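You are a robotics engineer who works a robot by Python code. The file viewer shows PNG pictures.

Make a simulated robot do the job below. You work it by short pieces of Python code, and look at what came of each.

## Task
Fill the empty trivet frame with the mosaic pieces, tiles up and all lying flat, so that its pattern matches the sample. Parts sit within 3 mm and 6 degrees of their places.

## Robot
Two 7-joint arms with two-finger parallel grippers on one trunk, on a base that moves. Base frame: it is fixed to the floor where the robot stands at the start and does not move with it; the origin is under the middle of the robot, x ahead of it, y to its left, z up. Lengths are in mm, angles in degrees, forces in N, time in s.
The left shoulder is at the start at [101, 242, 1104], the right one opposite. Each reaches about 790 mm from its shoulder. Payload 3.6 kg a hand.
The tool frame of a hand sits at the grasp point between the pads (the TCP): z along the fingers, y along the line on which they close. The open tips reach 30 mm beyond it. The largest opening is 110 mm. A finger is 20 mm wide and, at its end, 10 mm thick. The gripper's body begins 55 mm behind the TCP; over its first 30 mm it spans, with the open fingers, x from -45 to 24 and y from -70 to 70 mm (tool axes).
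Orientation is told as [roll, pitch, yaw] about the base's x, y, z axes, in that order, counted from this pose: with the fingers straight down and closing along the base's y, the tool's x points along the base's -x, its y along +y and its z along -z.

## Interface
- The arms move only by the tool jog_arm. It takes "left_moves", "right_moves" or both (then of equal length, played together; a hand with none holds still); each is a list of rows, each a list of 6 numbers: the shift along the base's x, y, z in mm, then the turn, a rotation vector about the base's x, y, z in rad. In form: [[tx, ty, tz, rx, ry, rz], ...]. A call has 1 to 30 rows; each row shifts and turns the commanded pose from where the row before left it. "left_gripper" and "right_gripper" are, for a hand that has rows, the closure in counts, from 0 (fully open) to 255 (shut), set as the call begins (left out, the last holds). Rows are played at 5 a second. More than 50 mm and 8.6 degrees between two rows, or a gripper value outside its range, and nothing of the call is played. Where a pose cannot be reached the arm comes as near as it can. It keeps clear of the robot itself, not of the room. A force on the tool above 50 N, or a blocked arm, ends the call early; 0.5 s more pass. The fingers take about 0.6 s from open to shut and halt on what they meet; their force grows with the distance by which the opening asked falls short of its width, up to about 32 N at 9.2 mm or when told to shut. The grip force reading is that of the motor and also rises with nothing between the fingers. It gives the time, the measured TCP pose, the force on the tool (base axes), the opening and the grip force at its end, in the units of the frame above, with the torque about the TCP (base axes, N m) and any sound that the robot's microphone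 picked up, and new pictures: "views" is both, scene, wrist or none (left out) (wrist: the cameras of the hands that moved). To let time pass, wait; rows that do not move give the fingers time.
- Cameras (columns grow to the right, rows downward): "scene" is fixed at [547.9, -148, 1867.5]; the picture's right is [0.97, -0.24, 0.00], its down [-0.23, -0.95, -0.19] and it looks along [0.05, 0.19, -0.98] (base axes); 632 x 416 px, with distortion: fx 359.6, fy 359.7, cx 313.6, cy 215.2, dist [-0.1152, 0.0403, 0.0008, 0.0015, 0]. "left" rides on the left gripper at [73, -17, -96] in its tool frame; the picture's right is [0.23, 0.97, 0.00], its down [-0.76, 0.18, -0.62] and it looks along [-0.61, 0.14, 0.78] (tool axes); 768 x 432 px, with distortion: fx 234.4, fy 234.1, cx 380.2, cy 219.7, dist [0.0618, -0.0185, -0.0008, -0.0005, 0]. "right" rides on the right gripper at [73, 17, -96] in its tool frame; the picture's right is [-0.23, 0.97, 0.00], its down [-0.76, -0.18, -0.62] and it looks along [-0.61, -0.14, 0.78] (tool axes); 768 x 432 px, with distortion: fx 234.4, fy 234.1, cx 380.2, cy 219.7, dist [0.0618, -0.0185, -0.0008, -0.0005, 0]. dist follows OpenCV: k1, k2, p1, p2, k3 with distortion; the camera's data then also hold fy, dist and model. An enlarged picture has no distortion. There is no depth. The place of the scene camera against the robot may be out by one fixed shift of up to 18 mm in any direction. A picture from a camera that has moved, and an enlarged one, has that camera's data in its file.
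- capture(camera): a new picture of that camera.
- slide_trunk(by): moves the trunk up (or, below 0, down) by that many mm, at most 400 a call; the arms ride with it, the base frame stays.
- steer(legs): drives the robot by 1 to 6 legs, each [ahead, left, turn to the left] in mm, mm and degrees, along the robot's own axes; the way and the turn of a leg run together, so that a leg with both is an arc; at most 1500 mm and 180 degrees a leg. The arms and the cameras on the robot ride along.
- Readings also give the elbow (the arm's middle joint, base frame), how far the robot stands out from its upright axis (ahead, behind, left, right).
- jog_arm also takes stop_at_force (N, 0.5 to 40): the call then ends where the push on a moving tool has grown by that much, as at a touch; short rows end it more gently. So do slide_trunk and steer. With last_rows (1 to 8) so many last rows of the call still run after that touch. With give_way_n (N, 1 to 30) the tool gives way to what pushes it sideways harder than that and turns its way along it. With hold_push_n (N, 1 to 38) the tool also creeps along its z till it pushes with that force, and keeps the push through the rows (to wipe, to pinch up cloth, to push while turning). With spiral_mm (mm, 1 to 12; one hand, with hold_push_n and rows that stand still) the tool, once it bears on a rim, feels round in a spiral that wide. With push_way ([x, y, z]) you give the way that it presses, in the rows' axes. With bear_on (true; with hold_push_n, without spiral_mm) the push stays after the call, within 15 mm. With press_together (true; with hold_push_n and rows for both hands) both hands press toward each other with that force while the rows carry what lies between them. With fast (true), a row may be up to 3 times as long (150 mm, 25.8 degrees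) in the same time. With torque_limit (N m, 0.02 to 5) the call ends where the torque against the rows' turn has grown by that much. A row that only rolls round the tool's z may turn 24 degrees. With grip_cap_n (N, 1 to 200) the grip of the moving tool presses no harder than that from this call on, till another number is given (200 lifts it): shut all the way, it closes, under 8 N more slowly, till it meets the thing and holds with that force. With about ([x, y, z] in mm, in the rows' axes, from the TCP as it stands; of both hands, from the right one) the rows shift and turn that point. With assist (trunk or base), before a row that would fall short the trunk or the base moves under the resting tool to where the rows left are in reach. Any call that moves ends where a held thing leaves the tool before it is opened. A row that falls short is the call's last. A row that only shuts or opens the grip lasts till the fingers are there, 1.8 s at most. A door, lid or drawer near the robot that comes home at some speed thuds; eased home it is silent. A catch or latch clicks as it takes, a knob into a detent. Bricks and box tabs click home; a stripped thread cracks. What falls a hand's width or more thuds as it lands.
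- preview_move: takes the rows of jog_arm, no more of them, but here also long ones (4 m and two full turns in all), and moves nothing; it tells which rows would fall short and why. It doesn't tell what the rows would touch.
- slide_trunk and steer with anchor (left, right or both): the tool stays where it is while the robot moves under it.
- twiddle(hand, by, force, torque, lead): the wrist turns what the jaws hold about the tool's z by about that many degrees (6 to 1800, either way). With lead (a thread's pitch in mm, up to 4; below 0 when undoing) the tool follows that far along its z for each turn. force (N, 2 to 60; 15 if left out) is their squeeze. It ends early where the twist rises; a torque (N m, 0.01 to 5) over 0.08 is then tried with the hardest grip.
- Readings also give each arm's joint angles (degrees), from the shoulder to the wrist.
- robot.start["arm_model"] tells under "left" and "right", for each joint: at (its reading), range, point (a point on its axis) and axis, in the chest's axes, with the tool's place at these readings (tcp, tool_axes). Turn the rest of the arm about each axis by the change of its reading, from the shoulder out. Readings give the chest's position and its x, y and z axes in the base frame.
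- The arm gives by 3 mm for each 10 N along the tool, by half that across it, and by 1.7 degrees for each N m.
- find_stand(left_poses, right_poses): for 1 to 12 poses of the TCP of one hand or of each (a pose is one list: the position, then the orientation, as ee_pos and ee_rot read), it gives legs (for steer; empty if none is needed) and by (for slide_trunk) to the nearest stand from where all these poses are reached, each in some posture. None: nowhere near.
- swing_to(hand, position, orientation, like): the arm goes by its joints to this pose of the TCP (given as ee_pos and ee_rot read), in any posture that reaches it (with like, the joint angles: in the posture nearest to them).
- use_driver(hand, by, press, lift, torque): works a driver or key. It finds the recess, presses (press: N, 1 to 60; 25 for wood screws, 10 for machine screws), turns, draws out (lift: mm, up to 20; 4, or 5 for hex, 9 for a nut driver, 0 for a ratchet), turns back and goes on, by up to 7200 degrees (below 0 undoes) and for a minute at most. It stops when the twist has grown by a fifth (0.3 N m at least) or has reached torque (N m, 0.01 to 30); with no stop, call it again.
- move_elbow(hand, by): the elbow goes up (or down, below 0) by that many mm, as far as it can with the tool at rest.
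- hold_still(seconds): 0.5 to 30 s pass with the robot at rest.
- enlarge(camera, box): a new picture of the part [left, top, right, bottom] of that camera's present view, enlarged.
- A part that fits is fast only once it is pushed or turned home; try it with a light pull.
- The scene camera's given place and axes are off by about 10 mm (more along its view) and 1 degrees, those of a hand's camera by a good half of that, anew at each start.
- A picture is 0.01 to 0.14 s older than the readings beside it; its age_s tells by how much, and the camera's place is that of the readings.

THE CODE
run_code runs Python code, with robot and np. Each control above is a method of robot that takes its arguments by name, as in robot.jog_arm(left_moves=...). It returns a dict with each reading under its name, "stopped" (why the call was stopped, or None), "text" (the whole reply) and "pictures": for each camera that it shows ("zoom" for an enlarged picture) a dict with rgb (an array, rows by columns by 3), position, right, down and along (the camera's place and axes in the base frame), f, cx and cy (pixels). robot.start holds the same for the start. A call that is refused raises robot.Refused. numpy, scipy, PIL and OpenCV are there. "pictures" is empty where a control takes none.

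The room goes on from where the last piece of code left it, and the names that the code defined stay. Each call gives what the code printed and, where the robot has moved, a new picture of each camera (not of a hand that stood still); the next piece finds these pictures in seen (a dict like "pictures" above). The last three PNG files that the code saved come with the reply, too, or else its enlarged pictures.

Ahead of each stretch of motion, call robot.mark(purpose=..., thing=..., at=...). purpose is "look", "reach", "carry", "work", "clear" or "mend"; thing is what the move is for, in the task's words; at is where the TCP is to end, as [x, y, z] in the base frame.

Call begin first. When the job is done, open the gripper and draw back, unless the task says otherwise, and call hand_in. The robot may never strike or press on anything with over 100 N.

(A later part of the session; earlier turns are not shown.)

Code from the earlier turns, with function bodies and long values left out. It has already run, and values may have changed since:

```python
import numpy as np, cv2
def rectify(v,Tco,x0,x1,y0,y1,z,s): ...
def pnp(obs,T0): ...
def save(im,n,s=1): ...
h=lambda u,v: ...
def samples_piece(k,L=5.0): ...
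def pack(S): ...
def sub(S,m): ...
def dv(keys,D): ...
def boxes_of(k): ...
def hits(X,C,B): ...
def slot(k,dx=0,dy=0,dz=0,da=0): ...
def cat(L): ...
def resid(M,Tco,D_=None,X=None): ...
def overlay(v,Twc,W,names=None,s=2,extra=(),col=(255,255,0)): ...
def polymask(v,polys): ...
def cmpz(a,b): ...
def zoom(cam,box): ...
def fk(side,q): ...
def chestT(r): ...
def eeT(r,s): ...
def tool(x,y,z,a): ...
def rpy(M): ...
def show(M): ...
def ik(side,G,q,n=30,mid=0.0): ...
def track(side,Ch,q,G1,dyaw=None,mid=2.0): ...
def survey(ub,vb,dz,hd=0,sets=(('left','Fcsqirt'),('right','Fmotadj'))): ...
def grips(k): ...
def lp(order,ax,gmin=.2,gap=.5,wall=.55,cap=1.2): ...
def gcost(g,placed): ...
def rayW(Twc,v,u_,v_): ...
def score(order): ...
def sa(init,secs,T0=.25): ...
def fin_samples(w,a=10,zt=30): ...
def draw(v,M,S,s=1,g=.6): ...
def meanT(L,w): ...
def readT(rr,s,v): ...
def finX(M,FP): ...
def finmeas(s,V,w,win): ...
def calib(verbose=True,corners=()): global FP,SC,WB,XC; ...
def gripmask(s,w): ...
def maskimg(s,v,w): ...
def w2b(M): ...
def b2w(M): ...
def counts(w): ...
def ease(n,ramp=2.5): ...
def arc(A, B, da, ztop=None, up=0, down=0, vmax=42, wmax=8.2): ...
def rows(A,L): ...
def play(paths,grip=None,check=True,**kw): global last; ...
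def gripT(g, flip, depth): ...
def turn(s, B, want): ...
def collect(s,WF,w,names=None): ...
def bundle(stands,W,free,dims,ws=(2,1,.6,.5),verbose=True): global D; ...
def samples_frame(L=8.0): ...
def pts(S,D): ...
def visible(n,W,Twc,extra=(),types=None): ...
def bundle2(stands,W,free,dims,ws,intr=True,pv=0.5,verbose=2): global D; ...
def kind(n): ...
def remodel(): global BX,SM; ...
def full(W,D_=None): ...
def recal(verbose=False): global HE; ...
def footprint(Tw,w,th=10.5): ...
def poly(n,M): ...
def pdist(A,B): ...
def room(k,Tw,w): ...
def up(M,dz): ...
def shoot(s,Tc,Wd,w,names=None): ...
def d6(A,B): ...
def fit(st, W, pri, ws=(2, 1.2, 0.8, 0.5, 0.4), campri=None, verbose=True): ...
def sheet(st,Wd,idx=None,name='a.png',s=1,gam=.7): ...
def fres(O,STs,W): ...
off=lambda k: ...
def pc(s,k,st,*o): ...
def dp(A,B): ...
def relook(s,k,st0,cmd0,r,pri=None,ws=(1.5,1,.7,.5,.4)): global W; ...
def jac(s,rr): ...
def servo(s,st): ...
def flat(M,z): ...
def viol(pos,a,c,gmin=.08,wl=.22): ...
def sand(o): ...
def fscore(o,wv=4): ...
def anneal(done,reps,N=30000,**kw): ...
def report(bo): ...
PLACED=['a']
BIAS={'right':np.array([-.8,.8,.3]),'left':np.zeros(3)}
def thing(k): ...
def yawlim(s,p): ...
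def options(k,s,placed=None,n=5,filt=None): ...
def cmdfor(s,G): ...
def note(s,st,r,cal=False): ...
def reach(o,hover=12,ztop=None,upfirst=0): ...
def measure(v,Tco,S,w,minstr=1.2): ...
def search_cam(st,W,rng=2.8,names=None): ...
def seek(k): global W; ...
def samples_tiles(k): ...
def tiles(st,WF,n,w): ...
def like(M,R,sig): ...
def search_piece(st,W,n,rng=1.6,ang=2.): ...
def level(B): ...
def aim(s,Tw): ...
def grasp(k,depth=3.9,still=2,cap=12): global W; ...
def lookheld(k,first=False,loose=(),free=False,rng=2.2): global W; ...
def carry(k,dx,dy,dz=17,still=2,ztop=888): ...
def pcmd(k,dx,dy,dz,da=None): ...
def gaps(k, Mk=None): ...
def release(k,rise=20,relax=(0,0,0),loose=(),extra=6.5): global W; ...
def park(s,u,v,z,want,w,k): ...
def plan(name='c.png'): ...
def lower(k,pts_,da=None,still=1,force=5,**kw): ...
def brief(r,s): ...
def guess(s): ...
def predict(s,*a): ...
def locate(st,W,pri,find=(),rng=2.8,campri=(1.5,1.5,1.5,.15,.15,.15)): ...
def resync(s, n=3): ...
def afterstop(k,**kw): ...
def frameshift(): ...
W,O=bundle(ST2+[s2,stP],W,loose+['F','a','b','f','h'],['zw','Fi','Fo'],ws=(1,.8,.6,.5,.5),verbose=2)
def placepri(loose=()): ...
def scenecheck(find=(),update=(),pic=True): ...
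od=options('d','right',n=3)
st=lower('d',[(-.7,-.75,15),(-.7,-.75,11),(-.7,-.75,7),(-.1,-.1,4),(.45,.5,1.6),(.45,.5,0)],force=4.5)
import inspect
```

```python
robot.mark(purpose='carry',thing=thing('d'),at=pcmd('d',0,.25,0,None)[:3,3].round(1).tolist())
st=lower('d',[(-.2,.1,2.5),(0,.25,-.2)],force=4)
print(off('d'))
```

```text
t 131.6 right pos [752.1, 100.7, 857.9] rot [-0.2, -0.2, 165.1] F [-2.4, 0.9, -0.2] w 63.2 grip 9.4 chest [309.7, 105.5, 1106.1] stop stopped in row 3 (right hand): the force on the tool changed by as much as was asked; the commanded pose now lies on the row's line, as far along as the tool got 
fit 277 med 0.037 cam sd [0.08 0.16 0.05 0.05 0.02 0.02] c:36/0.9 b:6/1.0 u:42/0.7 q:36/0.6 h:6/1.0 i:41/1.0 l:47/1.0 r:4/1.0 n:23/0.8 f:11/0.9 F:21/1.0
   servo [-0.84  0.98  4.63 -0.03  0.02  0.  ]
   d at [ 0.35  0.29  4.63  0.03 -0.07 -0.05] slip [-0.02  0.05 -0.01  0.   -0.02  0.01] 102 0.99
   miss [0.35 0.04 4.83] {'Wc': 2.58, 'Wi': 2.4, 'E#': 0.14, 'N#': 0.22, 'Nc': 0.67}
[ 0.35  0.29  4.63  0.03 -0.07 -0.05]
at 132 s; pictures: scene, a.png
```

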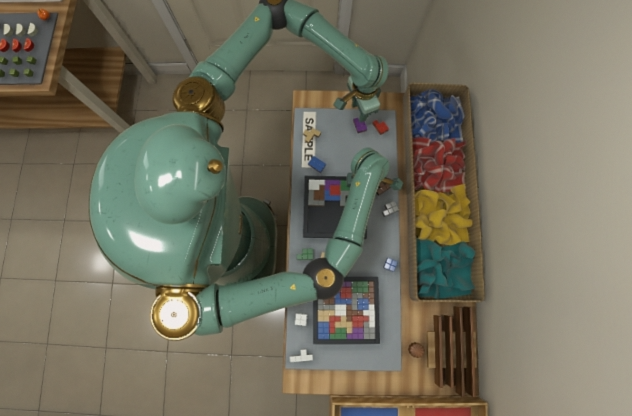

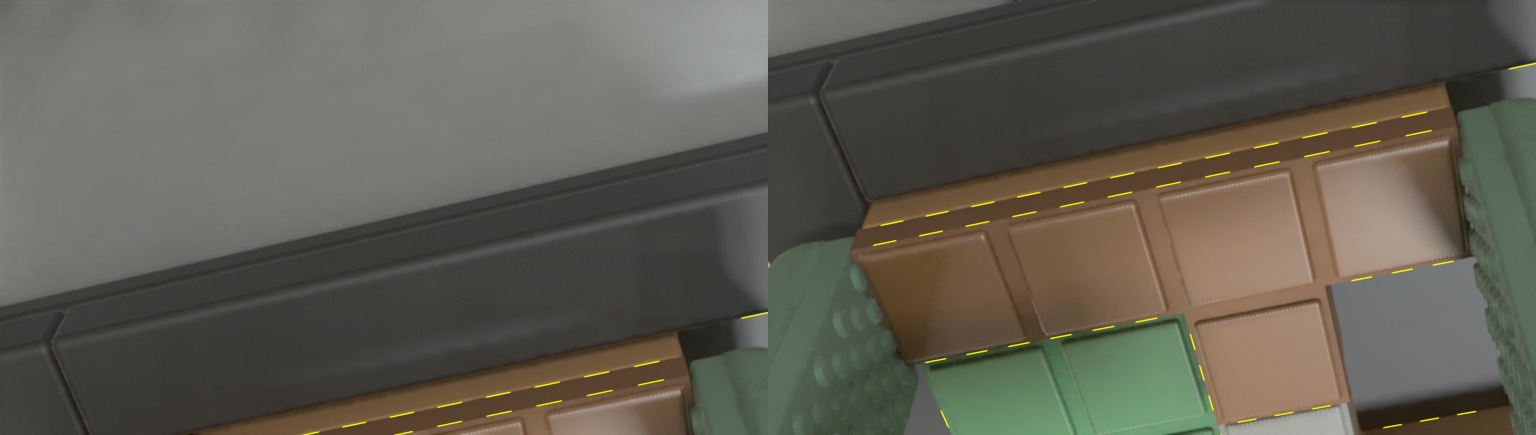

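```python
st=release('d',rise=15,relax=(-.4,0,0))
sheet(st,W,[0,1],'b.png')
o=options('j','right')
```

```text
t 133.1 right pos [752.1, 101.9, 871.9] rot [-0.2, -0.3, 165.1] F [-0.2, -0.1, -1.3] w 69.6 grip 0.2 chest [309.9, 105.6, 1106.2] stop None 
fit 508 med 0.029 cam sd [0.07 0.16 0.05 0.05 0.02 0.01] c:69/1.0 b:18/0.9 u:45/0.8 q:49/0.7 h:18/0.9 i:73/1.0 l:42/1.0 r:4/1.0 d:87/1.0 n:28/0.9 f:19/0.9 F:43/0.8
   servo [-1.27  0.52 -0.73  0.04  0.08 -0.02]
  laid d [ 0.38  0.33 -0.    0.   -0.   -0.3 ] flatness [-0.04  0.02 -0.12 -0.01 -0.11 -0.01] {'Wc': 2.71, 'Wi': 2.36, 'E#': -0.03, 'N#': 0.17, 'Nc': 0.56}
j right limits [-328.   16.] [-301.   43.]
  0 cost 1.11 ax 1 c [0. 0.] w 32 ov 20 drop True sym 0 pick -202 place -180 room (19.2, 'S')
  1 cost 1.22 ax 0 c [0. 0.] w 32 ov 20 drop True sym 90 pick -202 place -270 room (19.2, 'S')
  2 cost 1.23 ax 0 c [0. 0.] w 32 ov 20 drop True sym 0 pick -112 place -90 room (35.9, 'S')
  3 cost 1.34 ax 0 c [0. 0.] w 32 ov 20 drop True sym 0 pick -292 place -270 room (35.9, 'S')
  4 cost 1.34 ax 0 c [0. 0.] w 32 ov 20 drop True sym 270 pick -202 place -90 room (19.2, 'S')
at 133 s; pictures: scene, right, b.png
```

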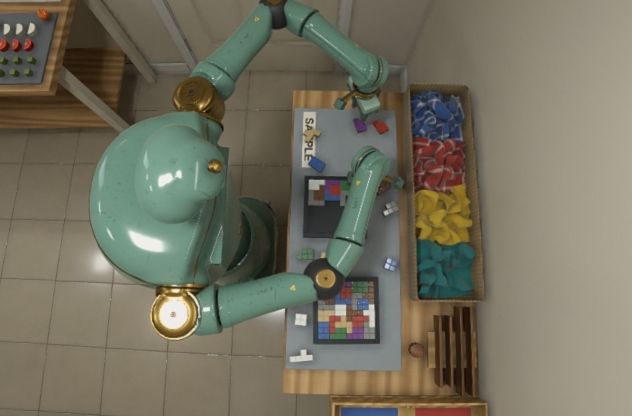

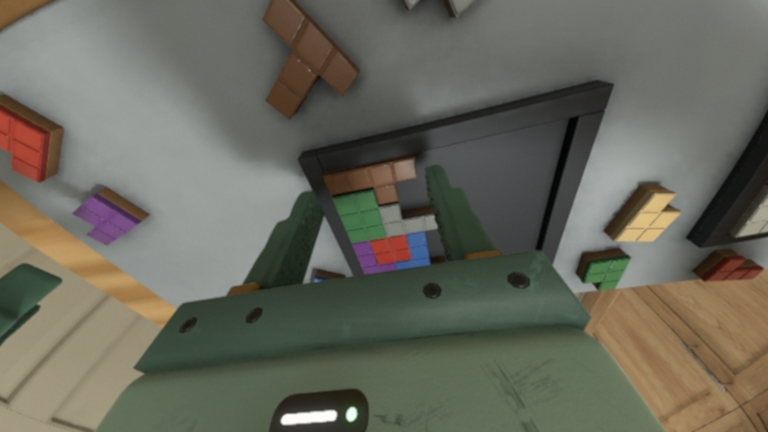

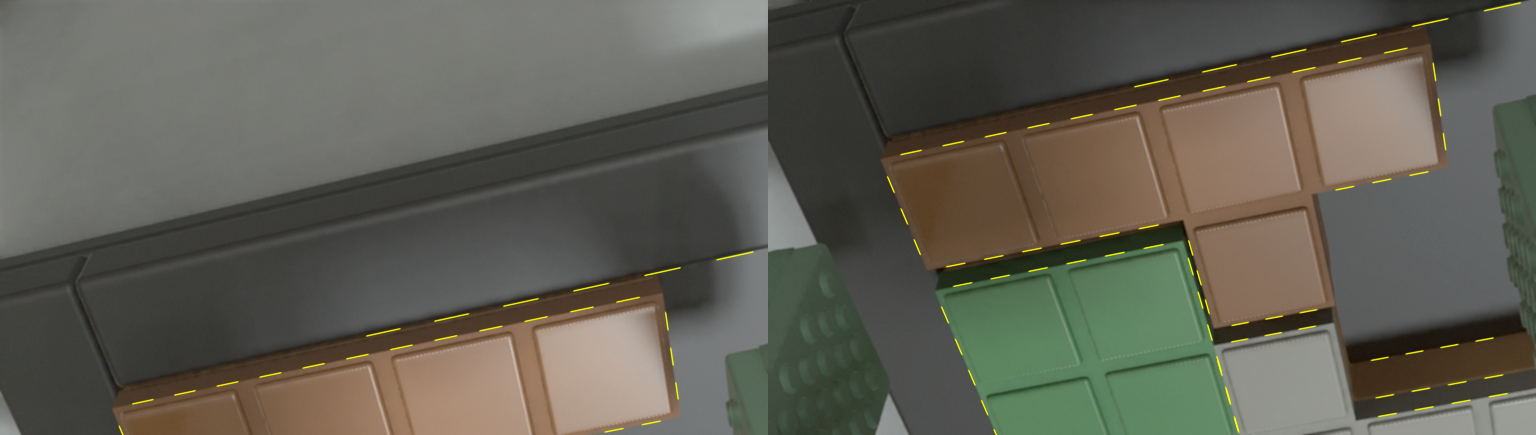

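```python
reach(o[0]); grasp('j',depth=3.3,still=1); st=carry('j',-.55,-1.2,still=0); print(gaps('j')); sheet(st,W,[0,1],'a.png')
```

```text
t 135.4 right pos [787.1, -134.4, 865.1] rot [-0.3, -0.2, 143.0] F [-0.7, 0.0, 0.1] w 40.0 grip 0.1 chest [309.9, 105.4, 1106.1] stop None 
fit 423 med 0.023 cam sd [0.06 0.14 0.08 0.04 0.02 0.02] r:27/0.6 j:84/1.0 m:1/0.0
   servo [-0.99  0.7  -0.43  0.34  0.03 -0.01]
   piece seen True [  0.55   0.03 -11.77   0.25  -0.22   0.06]
t 136.6 right pos [786.0, -133.4, 848.9] rot [-0.3, -0.2, 143.0] F [1.0, 0.8, 0.3] w 40.0 grip 0.0 chest [309.9, 105.4, 1106.1] stop None 
fit 338 med 0.022 cam sd [0.06 0.11 0.05 0.03 0.01 0.02] r:22/0.4 j:85/1.0
   servo [-0.83  0.78 -0.5   0.37  0.03 -0.09]
   grasp error [ 0.01 -0.07  0.07  0.28 -0.24  0.07]
t 138.0 right pos [786.0, -133.2, 849.2] rot [-0.2, -0.3, 143.0] F [-0.15, 0.02, 0.0] w 31.0 grip 9.2 chest [309.7, 105.5, 1106.2] stop None 
fit 326 med 0.022 cam sd [0.06 0.12 0.07 0.03 0.02 0.02] r:23/0.4 j:65/1.0
   servo [-0.83  1.01 -0.28  0.37  0.16 -0.11]
   held [-0.09 -0.24  3.15  0.2  -0.35  0.01] [0.07 0.5  0.   0.   0.   0.15]
t 140.9 right pos [723.7, 74.6, 872.4] rot [-0.1, -0.1, 165.4] F [-0.1, -0.6, 0.7] w 31.0 grip 9.8 chest [310.0, 105.5, 1106.0] stop None 
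fit 360 med 0.034 cam sd [0.07 0.16 0.05 0.05 0.02 0.01] c:20/1.0 b:2/1.0 u:34/0.6 h:40/0.9 i:14/1.0 l:43/1.0 d:51/1.0 n:42/0.9 k:3/0.0 f:18/1.0 F:43/0.9
   servo [-0.31  0.44  0.41  0.12  0.16  0.03]
   j at [ 0.57 -1.6  17.61 -0.13 -0.17  0.03] slip [ 0.01 -0.   -0.01 -0.   -0.01 -0.  ] 65 1.0
{'Wi': 2.62, 'Ed': 0.1, 'Ni': 3.16, 'Nd': 2.45}
at 141 s; pictures: scene, right, a.png
```

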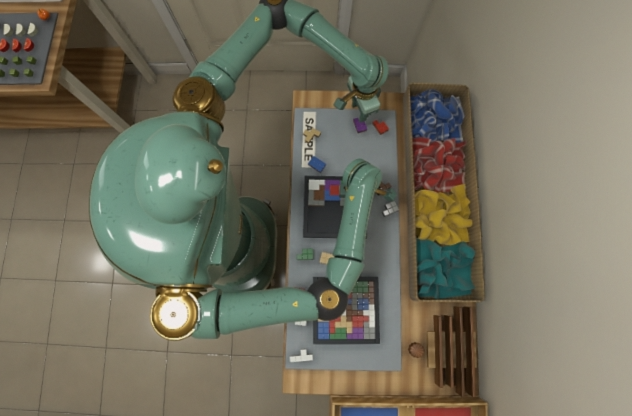

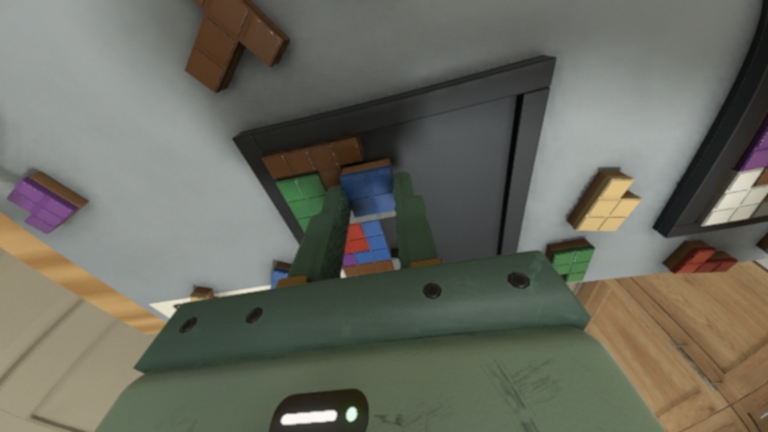

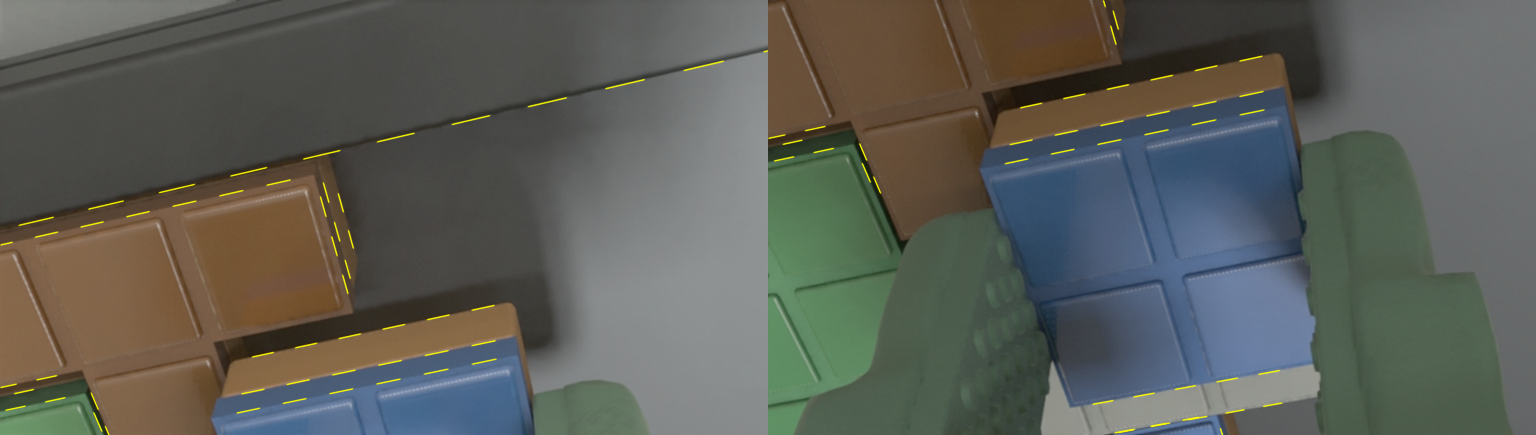

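```python
st=lower('j',[(-.75,-1.2,15),(-.75,-1.0,9),(-1.0,-.2,5),(-1.5,.7,4.0)],force=5)
```

```text
t 142.4 right pos [721.1, 76.8, 857.7] rot [-0.1, -0.1, 165.3] F [0.0, -0.7, 1.6] w 31.0 grip 9.8 chest [309.8, 105.4, 1106.0] stop None 
fit 295 med 0.032 cam sd [0.07 0.18 0.05 0.07 0.02 0.01] c:19/1.0 u:25/0.4 h:40/1.0 i:9/1.0 l:43/1.0 d:57/1.0 n:40/0.9 f:12/1.0 F:35/0.9
   servo [-0.64  0.63  0.44  0.1  -0.    0.01]
   j at [-1.75  0.81  4.06 -0.11 -0.33  0.01] slip [ 0.   -0.   -0.01 -0.   -0.01 -0.  ] 56 1.0
   miss [-0.25  0.11  0.06] {'Wi': 0.28, 'Ed': 2.59, 'Ni': 0.75, 'Nd': 0.15}
at 142 s; pictures: scene, right, a.png
```

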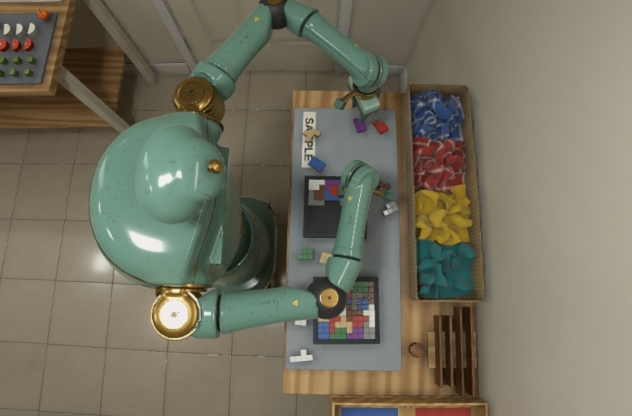

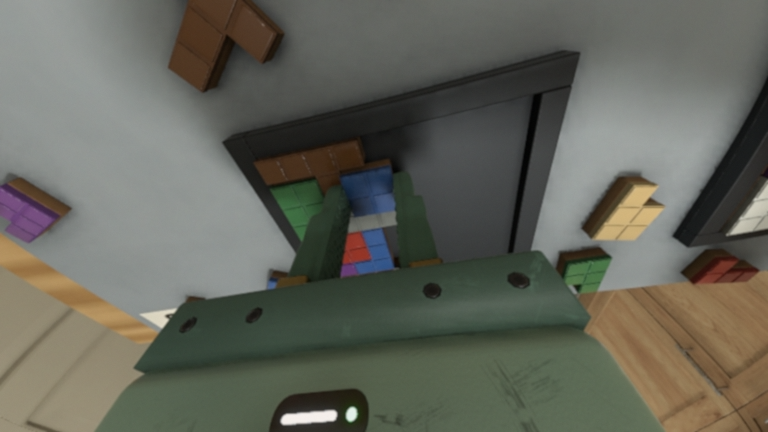

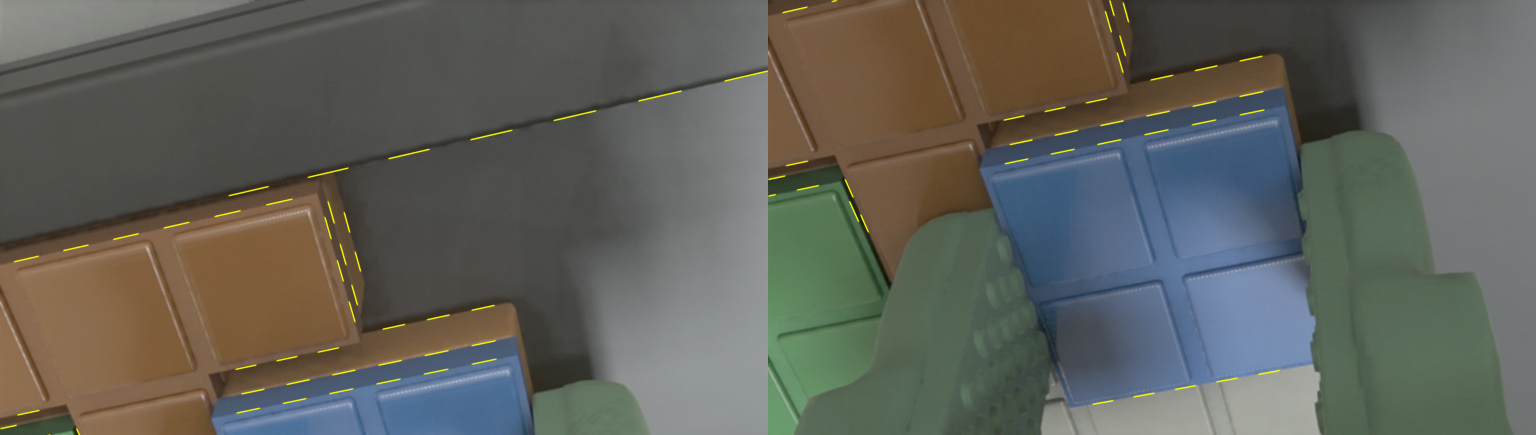

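```python
st=release('j',rise=15,relax=(0,0,.4))
o=options('m','right',n=8)
```

```text
t 144.1 right pos [721.4, 78.0, 872.0] rot [-0.1, -0.1, 165.2] F [-0.4, 0.3, 0.1] w 38.4 grip 0.0 chest [309.9, 105.5, 1106.0] stop None 
fit 491 med 0.032 cam sd [0.07 0.14 0.05 0.05 0.02 0.01] c:26/1.0 b:8/0.9 u:33/0.6 h:46/0.9 i:45/0.8 l:42/1.0 d:61/0.9 n:45/0.9 g:8/1.0 j:71/1.0 k:1/0.0 f:28/0.9 F:39/0.9
   servo [-1.27  0.97 -0.11  0.17 -0.03 -0.04]
  laid j [-2.19  0.38 -0.    0.    0.   -0.65] flatness [ 0.01  0.02  0.04  0.15 -0.01 -0.08] {'Wi': -0.25, 'Ed': 2.88, 'Ni': 0.97, 'Nd': 0.66}
m right limits [-336.    8.] [-305.   39.]
  0 cost 0.52 ax 0 c [  3.2 -14.6] w 16 ov 20 drop False sym 0 pick -173 place -90 room (41.4, 'S')
  1 cost 0.57 ax 0 c [-4.8  2.4] w 32 ov 13 drop False sym 0 pick -173 place -90 room (22.1, 'S')
  2 cost 2.25 ax 0 c [-4.8  3.4] w 32 ov 14 drop True sym 0 pick -173 place -90 room (21.1, 'S')
  3 cost 2.28 ax 1 c [-1.8 -1.6] w 64 ov 13 drop True sym 0 pick -263 place -180 room (19.9, 'S')
  4 cost 2.32 ax 1 c [-1.8 -1.6] w 64 ov 13 drop True sym 0 pick -83 place 0 room (19.9, 'S')
  5 cost 5.54 ax 1 c [-17.8   6.4] w 16 ov 13 drop True sym 0 pick -263 place -180 room (7.5, 'S')
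  6 cost 5.57 ax 1 c [-17.8   6.4] w 16 ov 13 drop True sym 0 pick -83 place 0 room (7.5, 'S')
  7 cost 8.52 ax 0 c [ 3.2 27.4] w 16 ov 13 drop True sym 0 pick -173 place -90 room (13.1, 'S')
at 144 s; pictures: scene, right, 1072_zoom.png, 1073_zoom.png, 1074_zoom.png
```

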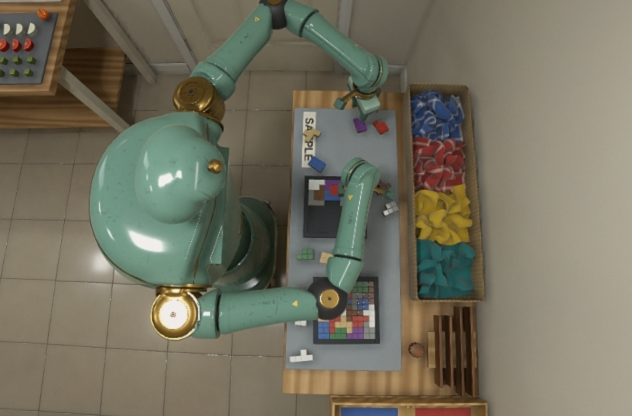

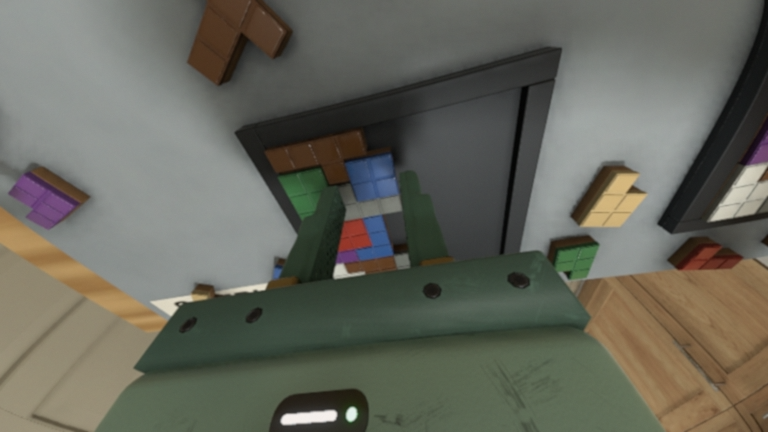

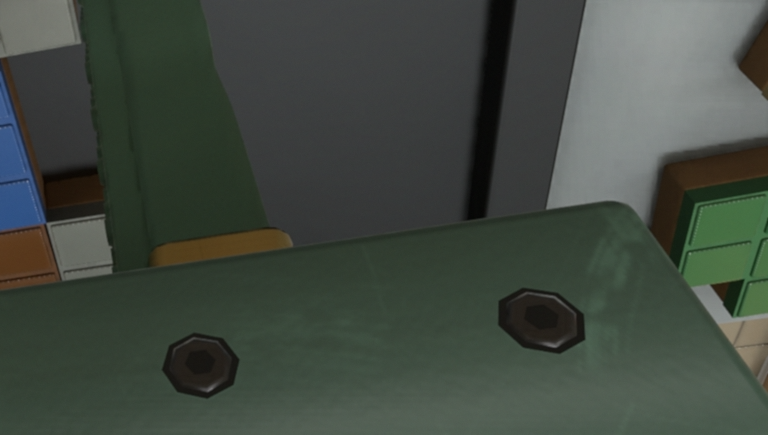

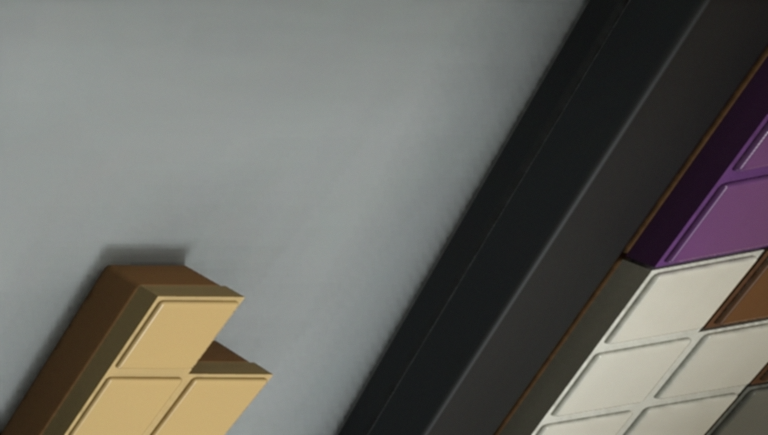

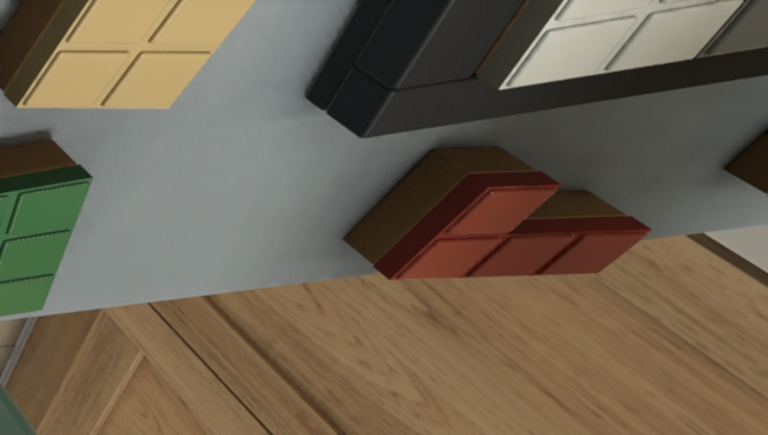

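```python
reach(o[0]); grasp('m',depth=3.5,still=1); st=carry('m',-1.1,-1.2,still=0); print(gaps('m')); sheet(st,W,[0,1],'a.png')
```

```text
t 147.5 right pos [462.0, -325.8, 864.5] rot [-0.4, 0.0, 171.7] F [0.3, -0.7, 0.8] w 23.6 grip 0.0 chest [309.8, 105.2, 1105.6] stop None 
fit 397 med 0.028 cam sd [0.07 0.1  0.08 0.03 0.02 0.02] t:12/0.6 o:66/0.9 k:50/0.9 m:135/1.0
   servo [-0.26  1.2   0.43  0.28 -0.18 -0.07]
   piece seen True [  0.92  -0.21 -12.63   0.3    0.13   0.03]
t 148.4 right pos [461.0, -325.9, 848.3] rot [-0.4, 0.0, 171.7] F [-0.2, 0.6, 0.3] w 23.6 grip 0.1 chest [309.9, 105.2, 1105.6] stop None 
fit 336 med 0.026 cam sd [0.08 0.11 0.08 0.03 0.03 0.03] o:55/0.9 k:41/0.9 m:139/1.0
   servo [-0.03  1.68 -0.5   0.26 -0.14 -0.12]
   grasp error [ 0.19 -0.52  0.93  0.27  0.1   0.07]
t 150.1 right pos [461.5, -326.7, 847.5] rot [-0.1, 0.0, 171.7] F [0.5, -0.8, 2.3] w 14.7 grip 9.9 chest [309.8, 105.3, 1105.6] stop None 
fit 313 med 0.027 cam sd [0.08 0.12 0.09 0.03 0.03 0.03] t:1/0.0 o:57/0.9 k:41/0.9 m:108/1.0
   servo [-0.03  0.57 -0.57  0.27 -0.16 -0.1 ]
   held [0.1  0.08 3.57 0.29 0.12 0.03] [0.06 0.07 0.   0.   0.   0.11]
t 154.5 right pos [733.4, 25.4, 870.5] rot [-0.5, -0.3, -104.7] F [0.1, 0.2, -0.9] w 14.7 grip 9.3 chest [310.0, 105.7, 1107.0] stop None 
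fit 361 med 0.022 cam sd [0.1  0.12 0.09 0.04 0.03 0.03] c:9/0.8 b:22/1.0 h:31/1.0 e:30/0.7 i:33/0.8 l:8/1.0 r:58/1.0 d:23/1.0 g:40/1.0 j:33/0.8 f:23/1.0 a:22/1.0 F:29/0.8
   servo [-1.61  1.21  0.03 -0.25  0.48  0.12]
   m at [-1.65 -1.44 17.12 -0.48  0.11  0.12] slip [ 0.    0.   -0.01  0.01 -0.01  0.03] 107 0.86
{'Wj': 0.96, 'E#': 2.1, 'Nd': 2.33, 'Nj': 2.18}
at 155 s; pictures: scene, right, a.png
```

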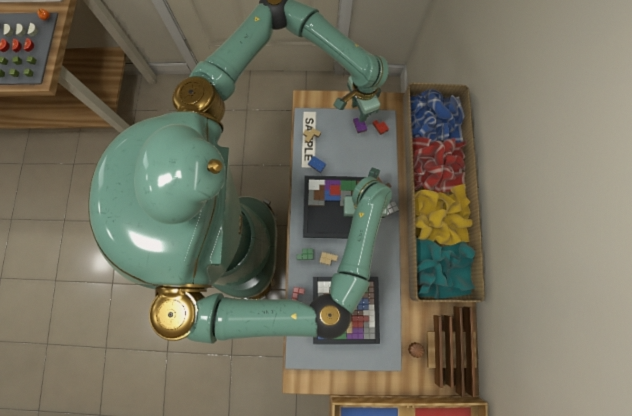

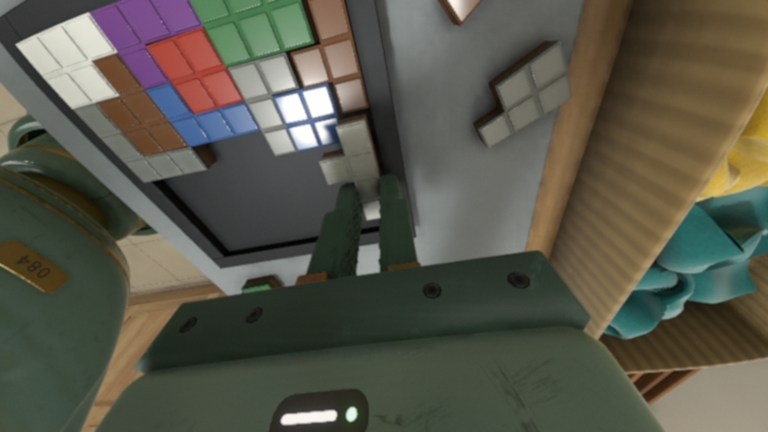

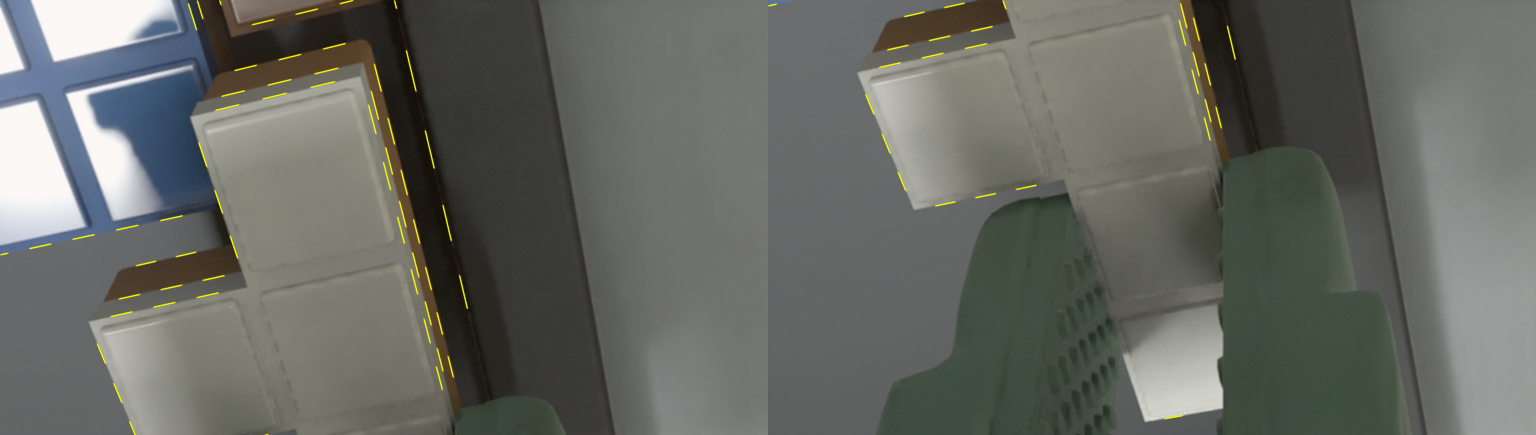

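```python
st=lower('m',[(-.9,-1.3,14),(-1.0,-1.0,7),(-.4,0,2),(.3,.85,.3)],force=5)
```

```text
t 156.2 right pos [736.0, 27.1, 853.2] rot [-0.4, -0.2, -104.9] F [-1.0, 1.3, 0.7] w 14.7 grip 9.3 chest [309.9, 105.8, 1107.0] stop None 
fit 366 med 0.018 cam sd [0.08 0.11 0.1  0.04 0.03 0.03] c:20/0.9 b:30/1.0 h:28/1.0 e:29/0.8 i:30/0.7 l:11/0.9 r:55/0.9 d:21/1.0 g:35/1.0 j:45/1.0 f:21/1.0 a:26/1.0 F:15/1.0
   servo [-1.48  1.12 -0.19 -0.08  0.31 -0.06]
   m at [ 0.57  0.94  0.17 -0.27 -0.01 -0.06] slip [-0.04 -0.03 -0.01  0.01 -0.01  0.01] 51 1.0
   miss [ 0.27  0.09 -0.13] {'Wj': 3.25, 'E#': -0.08, 'Nd': 0.0, 'Nj': -0.1}
at 156 s; pictures: scene, right, a.png
```

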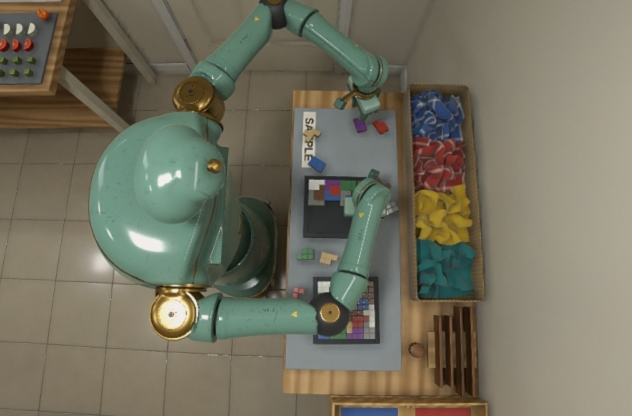

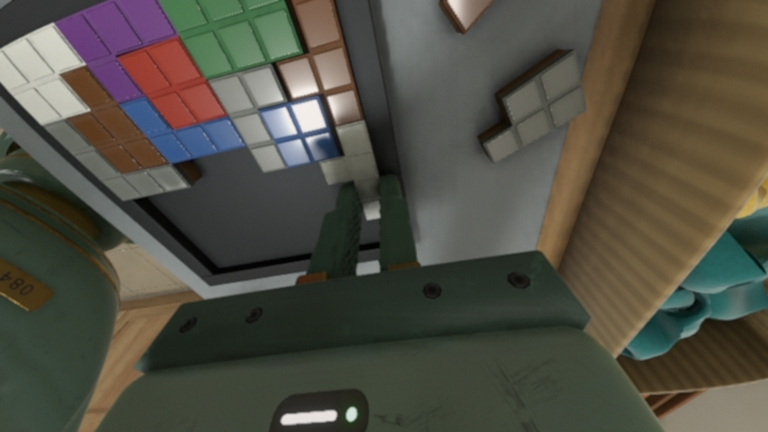

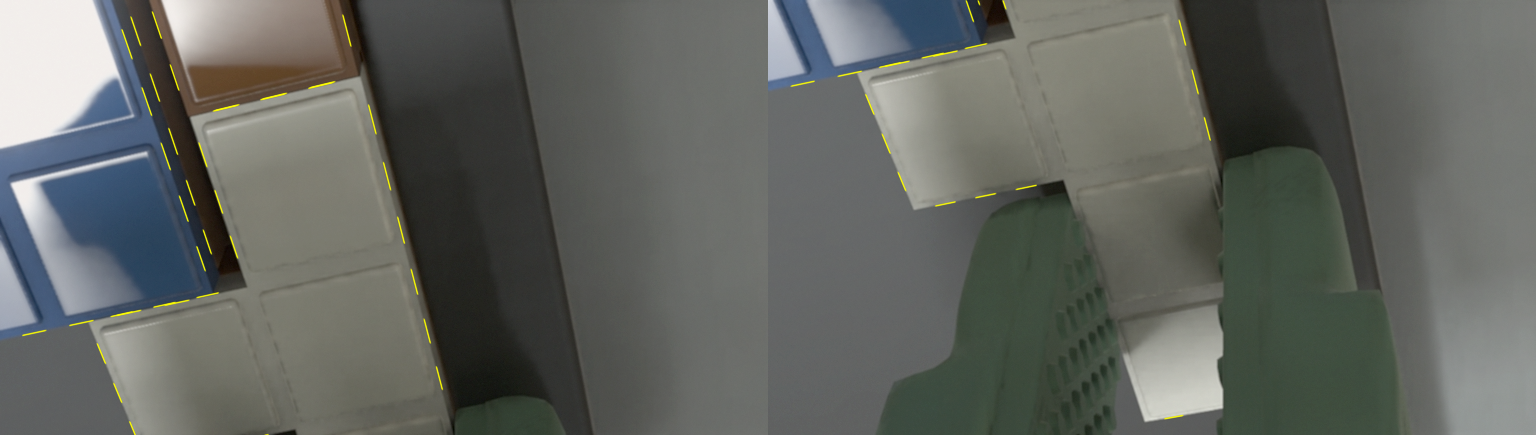

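```python
st=release('m',rise=15,relax=(-.2,0,0),loose=['j','i'])
o=options('r','left',n=6); o_r=options('r','right',n=4)
ok=options('k','right',placed=PLACED+list('ruql'),n=8)
```

```text
t 157.7 right pos [734.8, 26.9, 869.1] rot [-0.4, -0.2, -104.9] F [-0.2, 0.1, -0.3] w 22.6 grip 0.1 chest [310.0, 105.8, 1107.0] stop None 
fit 461 med 0.016 cam sd [0.09 0.11 0.08 0.03 0.03 0.02] c:20/0.9 b:28/1.0 h:26/1.0 e:26/0.8 i:28/1.0 l:11/0.9 r:57/1.0 d:25/1.0 g:35/1.0 j:50/0.9 m:76/1.0 f:22/1.0 a:28/1.0 F:29/1.0
   servo [-0.65  1.57 -0.25 -0.07  0.33 -0.05]
  laid m [ 0.53  0.95 -0.    0.    0.   -0.09] flatness [ 0.03 -0.    0.01  0.   -0.14  0.01] {'Wj': 3.2, 'E#': -0.05, 'Nd': -0.01, 'Nj': -0.02}
      j [-2.13  0.54 -0.    0.    0.   -0.41]
      i [-1.5   0.67 -0.    0.   -0.   -0.22]
r left limits [-262.   82.] [-287.   57.]
  0 cost 0.29 ax 0 c [1.6 0.2] w 32 ov 20 drop False sym 0 pick 24 place -90 room (20.5, 'l')
  1 cost 0.74 ax 0 c [1.6 0.2] w 32 ov 20 drop False sym 0 pick -155 place -270 room (20.5, 'l')
  2 cost 1.05 ax 1 c [-10.4   3.2] w 48 ov 14 drop False sym 0 pick -65 place -180 room (35.1, 'F')
  3 cost 2.68 ax 1 c [-2.4  3.2] w 48 ov 14 drop True sym 0 pick -65 place -180 room (31.7, 'F')
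  4 cost 4.58 ax 1 c [14.6 -4.8] w 32 ov 13 drop True sym 0 pick -65 place -180 room (27.5, 'l')
  5 cost 7.52 ax 0 c [-6.4 24.2] w 16 ov 13 drop True sym 0 pick 24 place -90 room (35.0, 'F')
r right limits [-334.   10.] [-304.   40.]
  0 cost 0.45 ax 0 c [1.6 0.2] w 32 ov 20 drop False sym 0 pick -155 place -270 room (20.5, 'l')
  1 cost 0.89 ax 1 c [-10.4   3.2] w 48 ov 14 drop False sym 0 pick -65 place -180 room (35.1, 'F')
  2 cost 2.52 ax 1 c [-2.4  3.2] w 48 ov 14 drop True sym 0 pick -65 place -180 room (31.7, 'F')
  3 cost 4.42 ax 1 c [14.6 -4.8] w 32 ov 13 drop True sym 0 pick -65 place -180 room (27.5, 'l')
k right limits [-309.   35.] [-289.   55.]
  0 cost 1.02 ax 0 c [0. 0.] w 32 ov 20 drop True sym 0 pick -94 place -90 room (2.6, 'S')
  1 cost 1.22 ax 1 c [0. 0.] w 32 ov 20 drop True sym 90 pick -94 place -180 room (2.6, 'S')
  2 cost 1.23 ax 1 c [0. 0.] w 32 ov 20 drop True sym 0 pick -4 place 0 room (13.5, 'o')
  3 cost 1.25 ax 1 c [0. 0.] w 32 ov 20 drop True sym 0 pick -184 place -180 room (13.5, 'o')
  4 cost 1.25 ax 1 c [0. 0.] w 32 ov 20 drop True sym 270 pick -94 place 0 room (2.6, 'S')
  5 cost 1.43 ax 0 c [0. 0.] w 32 ov 20 drop True sym 90 pick -4 place -90 room (13.5, 'o')
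  6 cost 1.45 ax 0 c [0. 0.] w 32 ov 20 drop True sym 90 pick -184 place -270 room (13.5, 'o')
  7 cost 1.45 ax 0 c [0. 0.] w 32 ov 20 drop True sym 180 pick -94 place -270 room (2.6, 'S')
at 158 s; pictures: scene, right, 1153_zoom.png, 1154_zoom.png, 1155_zoom.png
```

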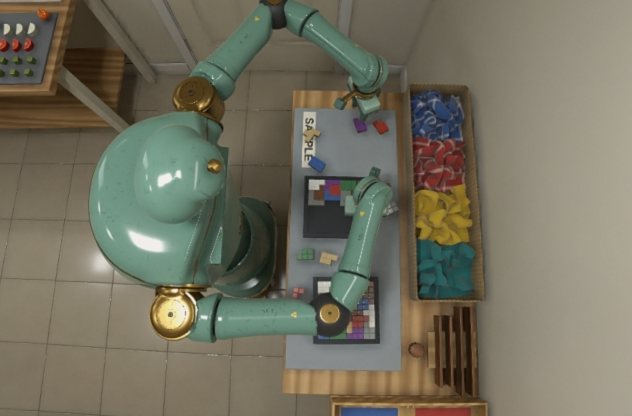

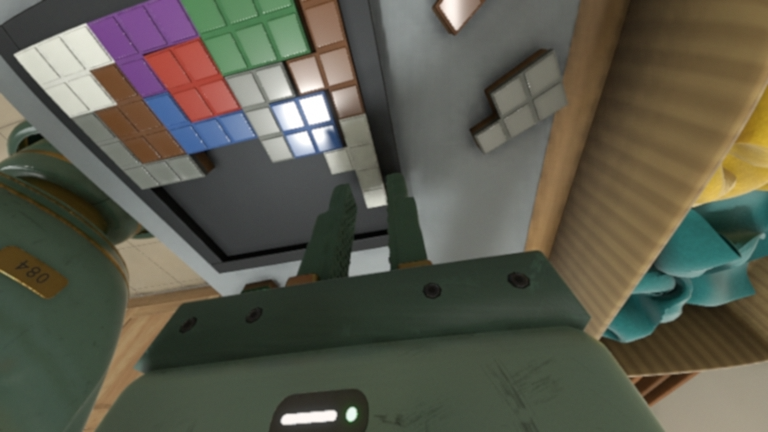

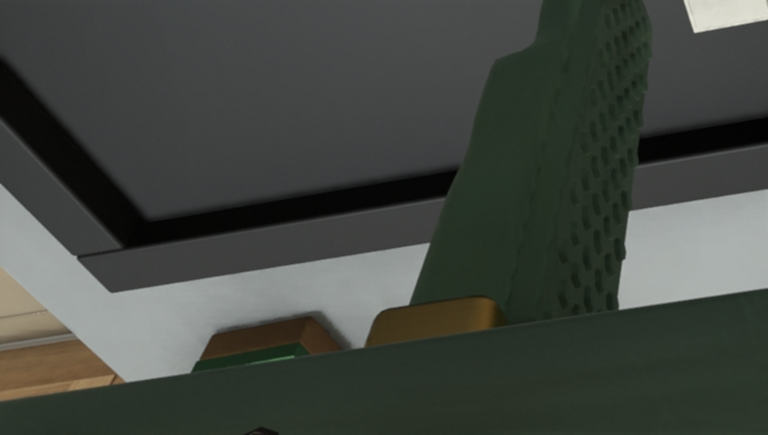

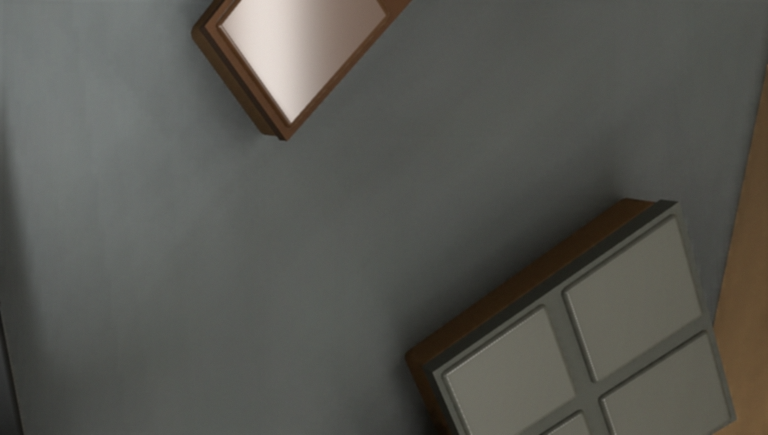

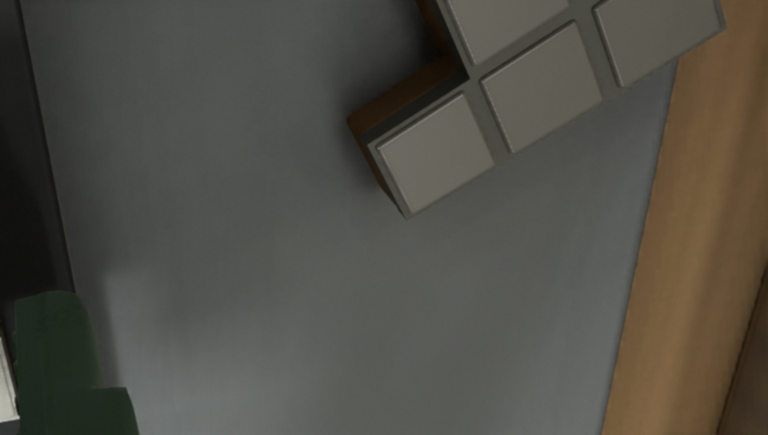

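```python
reach(ok[3]);
scenecheck()
reach(o[0]); grasp('r',depth=3.5,still=1); st=carry('r',-1.2,.5,still=0); print(gaps('r')); sheet(st,W,[0,1],'a.png')
```

```text
t 161.2 right pos [498.8, -222.5, 864.6] rot [-0.2, -0.4, 161.0] F [0.1, 0.1, 0.4] w 39.9 grip 0.1 chest [310.0, 105.5, 1106.7] stop None 
fit 448 med 0.03 cam sd [0.05 0.06 0.07 0.02 0.02 0.01] t:63/0.8 n:51/0.8 g:6/0.5 o:26/0.9 k:84/1.0 F:20/0.8
   servo [-0.11  1.05  0.56  0.37  0.18  0.29]
   piece seen True [  1.02  -0.33 -12.76   0.29  -0.29  -0.27]
t 163.7 left pos [833.0, 28.2, 861.4] rot [0.0, 0.1, 9.7] F [-0.3, 0.7, 0.4] w 41.9 grip 0.1 chest [310.1, 105.4, 1106.7] stop None 
fit 310 med 0.019 cam sd [0.07 0.08 0.09 0.03 0.02 0.02] c:34/0.9 b:6/0.8 u:55/0.9 q:8/1.0 i:11/1.0 l:47/1.0 r:76/0.9 d:35/1.0 j:13/1.0 m:14/1.0 f:3/1.0 F:8/1.0
   servo [-1.33 -0.09 -1.35  0.01  0.06 -0.16]
   piece seen True [ 0.73 -0.86 -9.76 -0.02  0.06  0.12]
t 164.6 left pos [832.5, 29.9, 848.8] rot [0.0, 0.1, 9.7] F [1.0, -0.5, -0.6] w 41.9 grip 0.1 chest [310.1, 105.4, 1106.7] stop None 
fit 295 med 0.02 cam sd [0.07 0.07 0.07 0.03 0.02 0.01] c:33/0.8 b:3/0.7 u:54/0.8 i:11/1.0 l:51/1.0 r:76/1.0 d:34/1.0 j:13/1.0 m:11/1.0 f:1/1.0 F:8/1.0
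   servo [-1.38  0.22 -0.99  0.01  0.01 -0.29]
   grasp error [-0.02  0.32 -0.36 -0.01  0.    0.12]
t 166.3 left pos [832.8, 29.8, 848.8] rot [0.1, 0.2, 9.6] F [-0.03, 0.02, 0.08] w 31.1 grip 9.3 chest [310.1, 105.4, 1106.7] stop None 
fit 275 med 0.024 cam sd [0.07 0.07 0.08 0.03 0.02 0.02] c:32/0.9 b:3/1.0 u:54/0.8 i:11/1.0 l:55/1.0 r:53/0.9 d:34/1.0 j:13/1.0 m:11/1.0 f:1/1.0 F:8/1.0
   servo [-1.27  0.2  -1.17  0.13  0.18 -0.34]
   held [-0.07 -0.24  3.32 -0.16  0.15  0.08] [0.09 0.05 0.   0.   0.   0.18]
t 170.7 left pos [717.3, -0.4, 868.0] rot [0.1, 0.1, -105.1] F [0.2, -0.5, -0.6] w 31.1 grip 9.4 chest [310.1, 105.4, 1106.7] stop None 
fit 146 med 0.014 cam sd [0.16 0.16 0.11 0.06 0.04 0.04] i:8/1.0 d:8/1.0 t:20/0.9 n:3/1.0 g:6/1.0 j:12/1.0 m:59/1.0 F:30/1.0
   servo [-0.83  0.73 -0.97  0.06 -0.15 -0.18]
   r at [-1.21  0.29 15.14 -0.06  0.04 -0.18] slip [ 0.01  0.02  0.01 -0.01 -0.   -0.03] 56 1.0
{'Em': 2.09, 'E#': 1.7, 'S#': 0.75, 'Nm': 1.17}
at 171 s; pictures: scene, right, left, c.png, a.png
```

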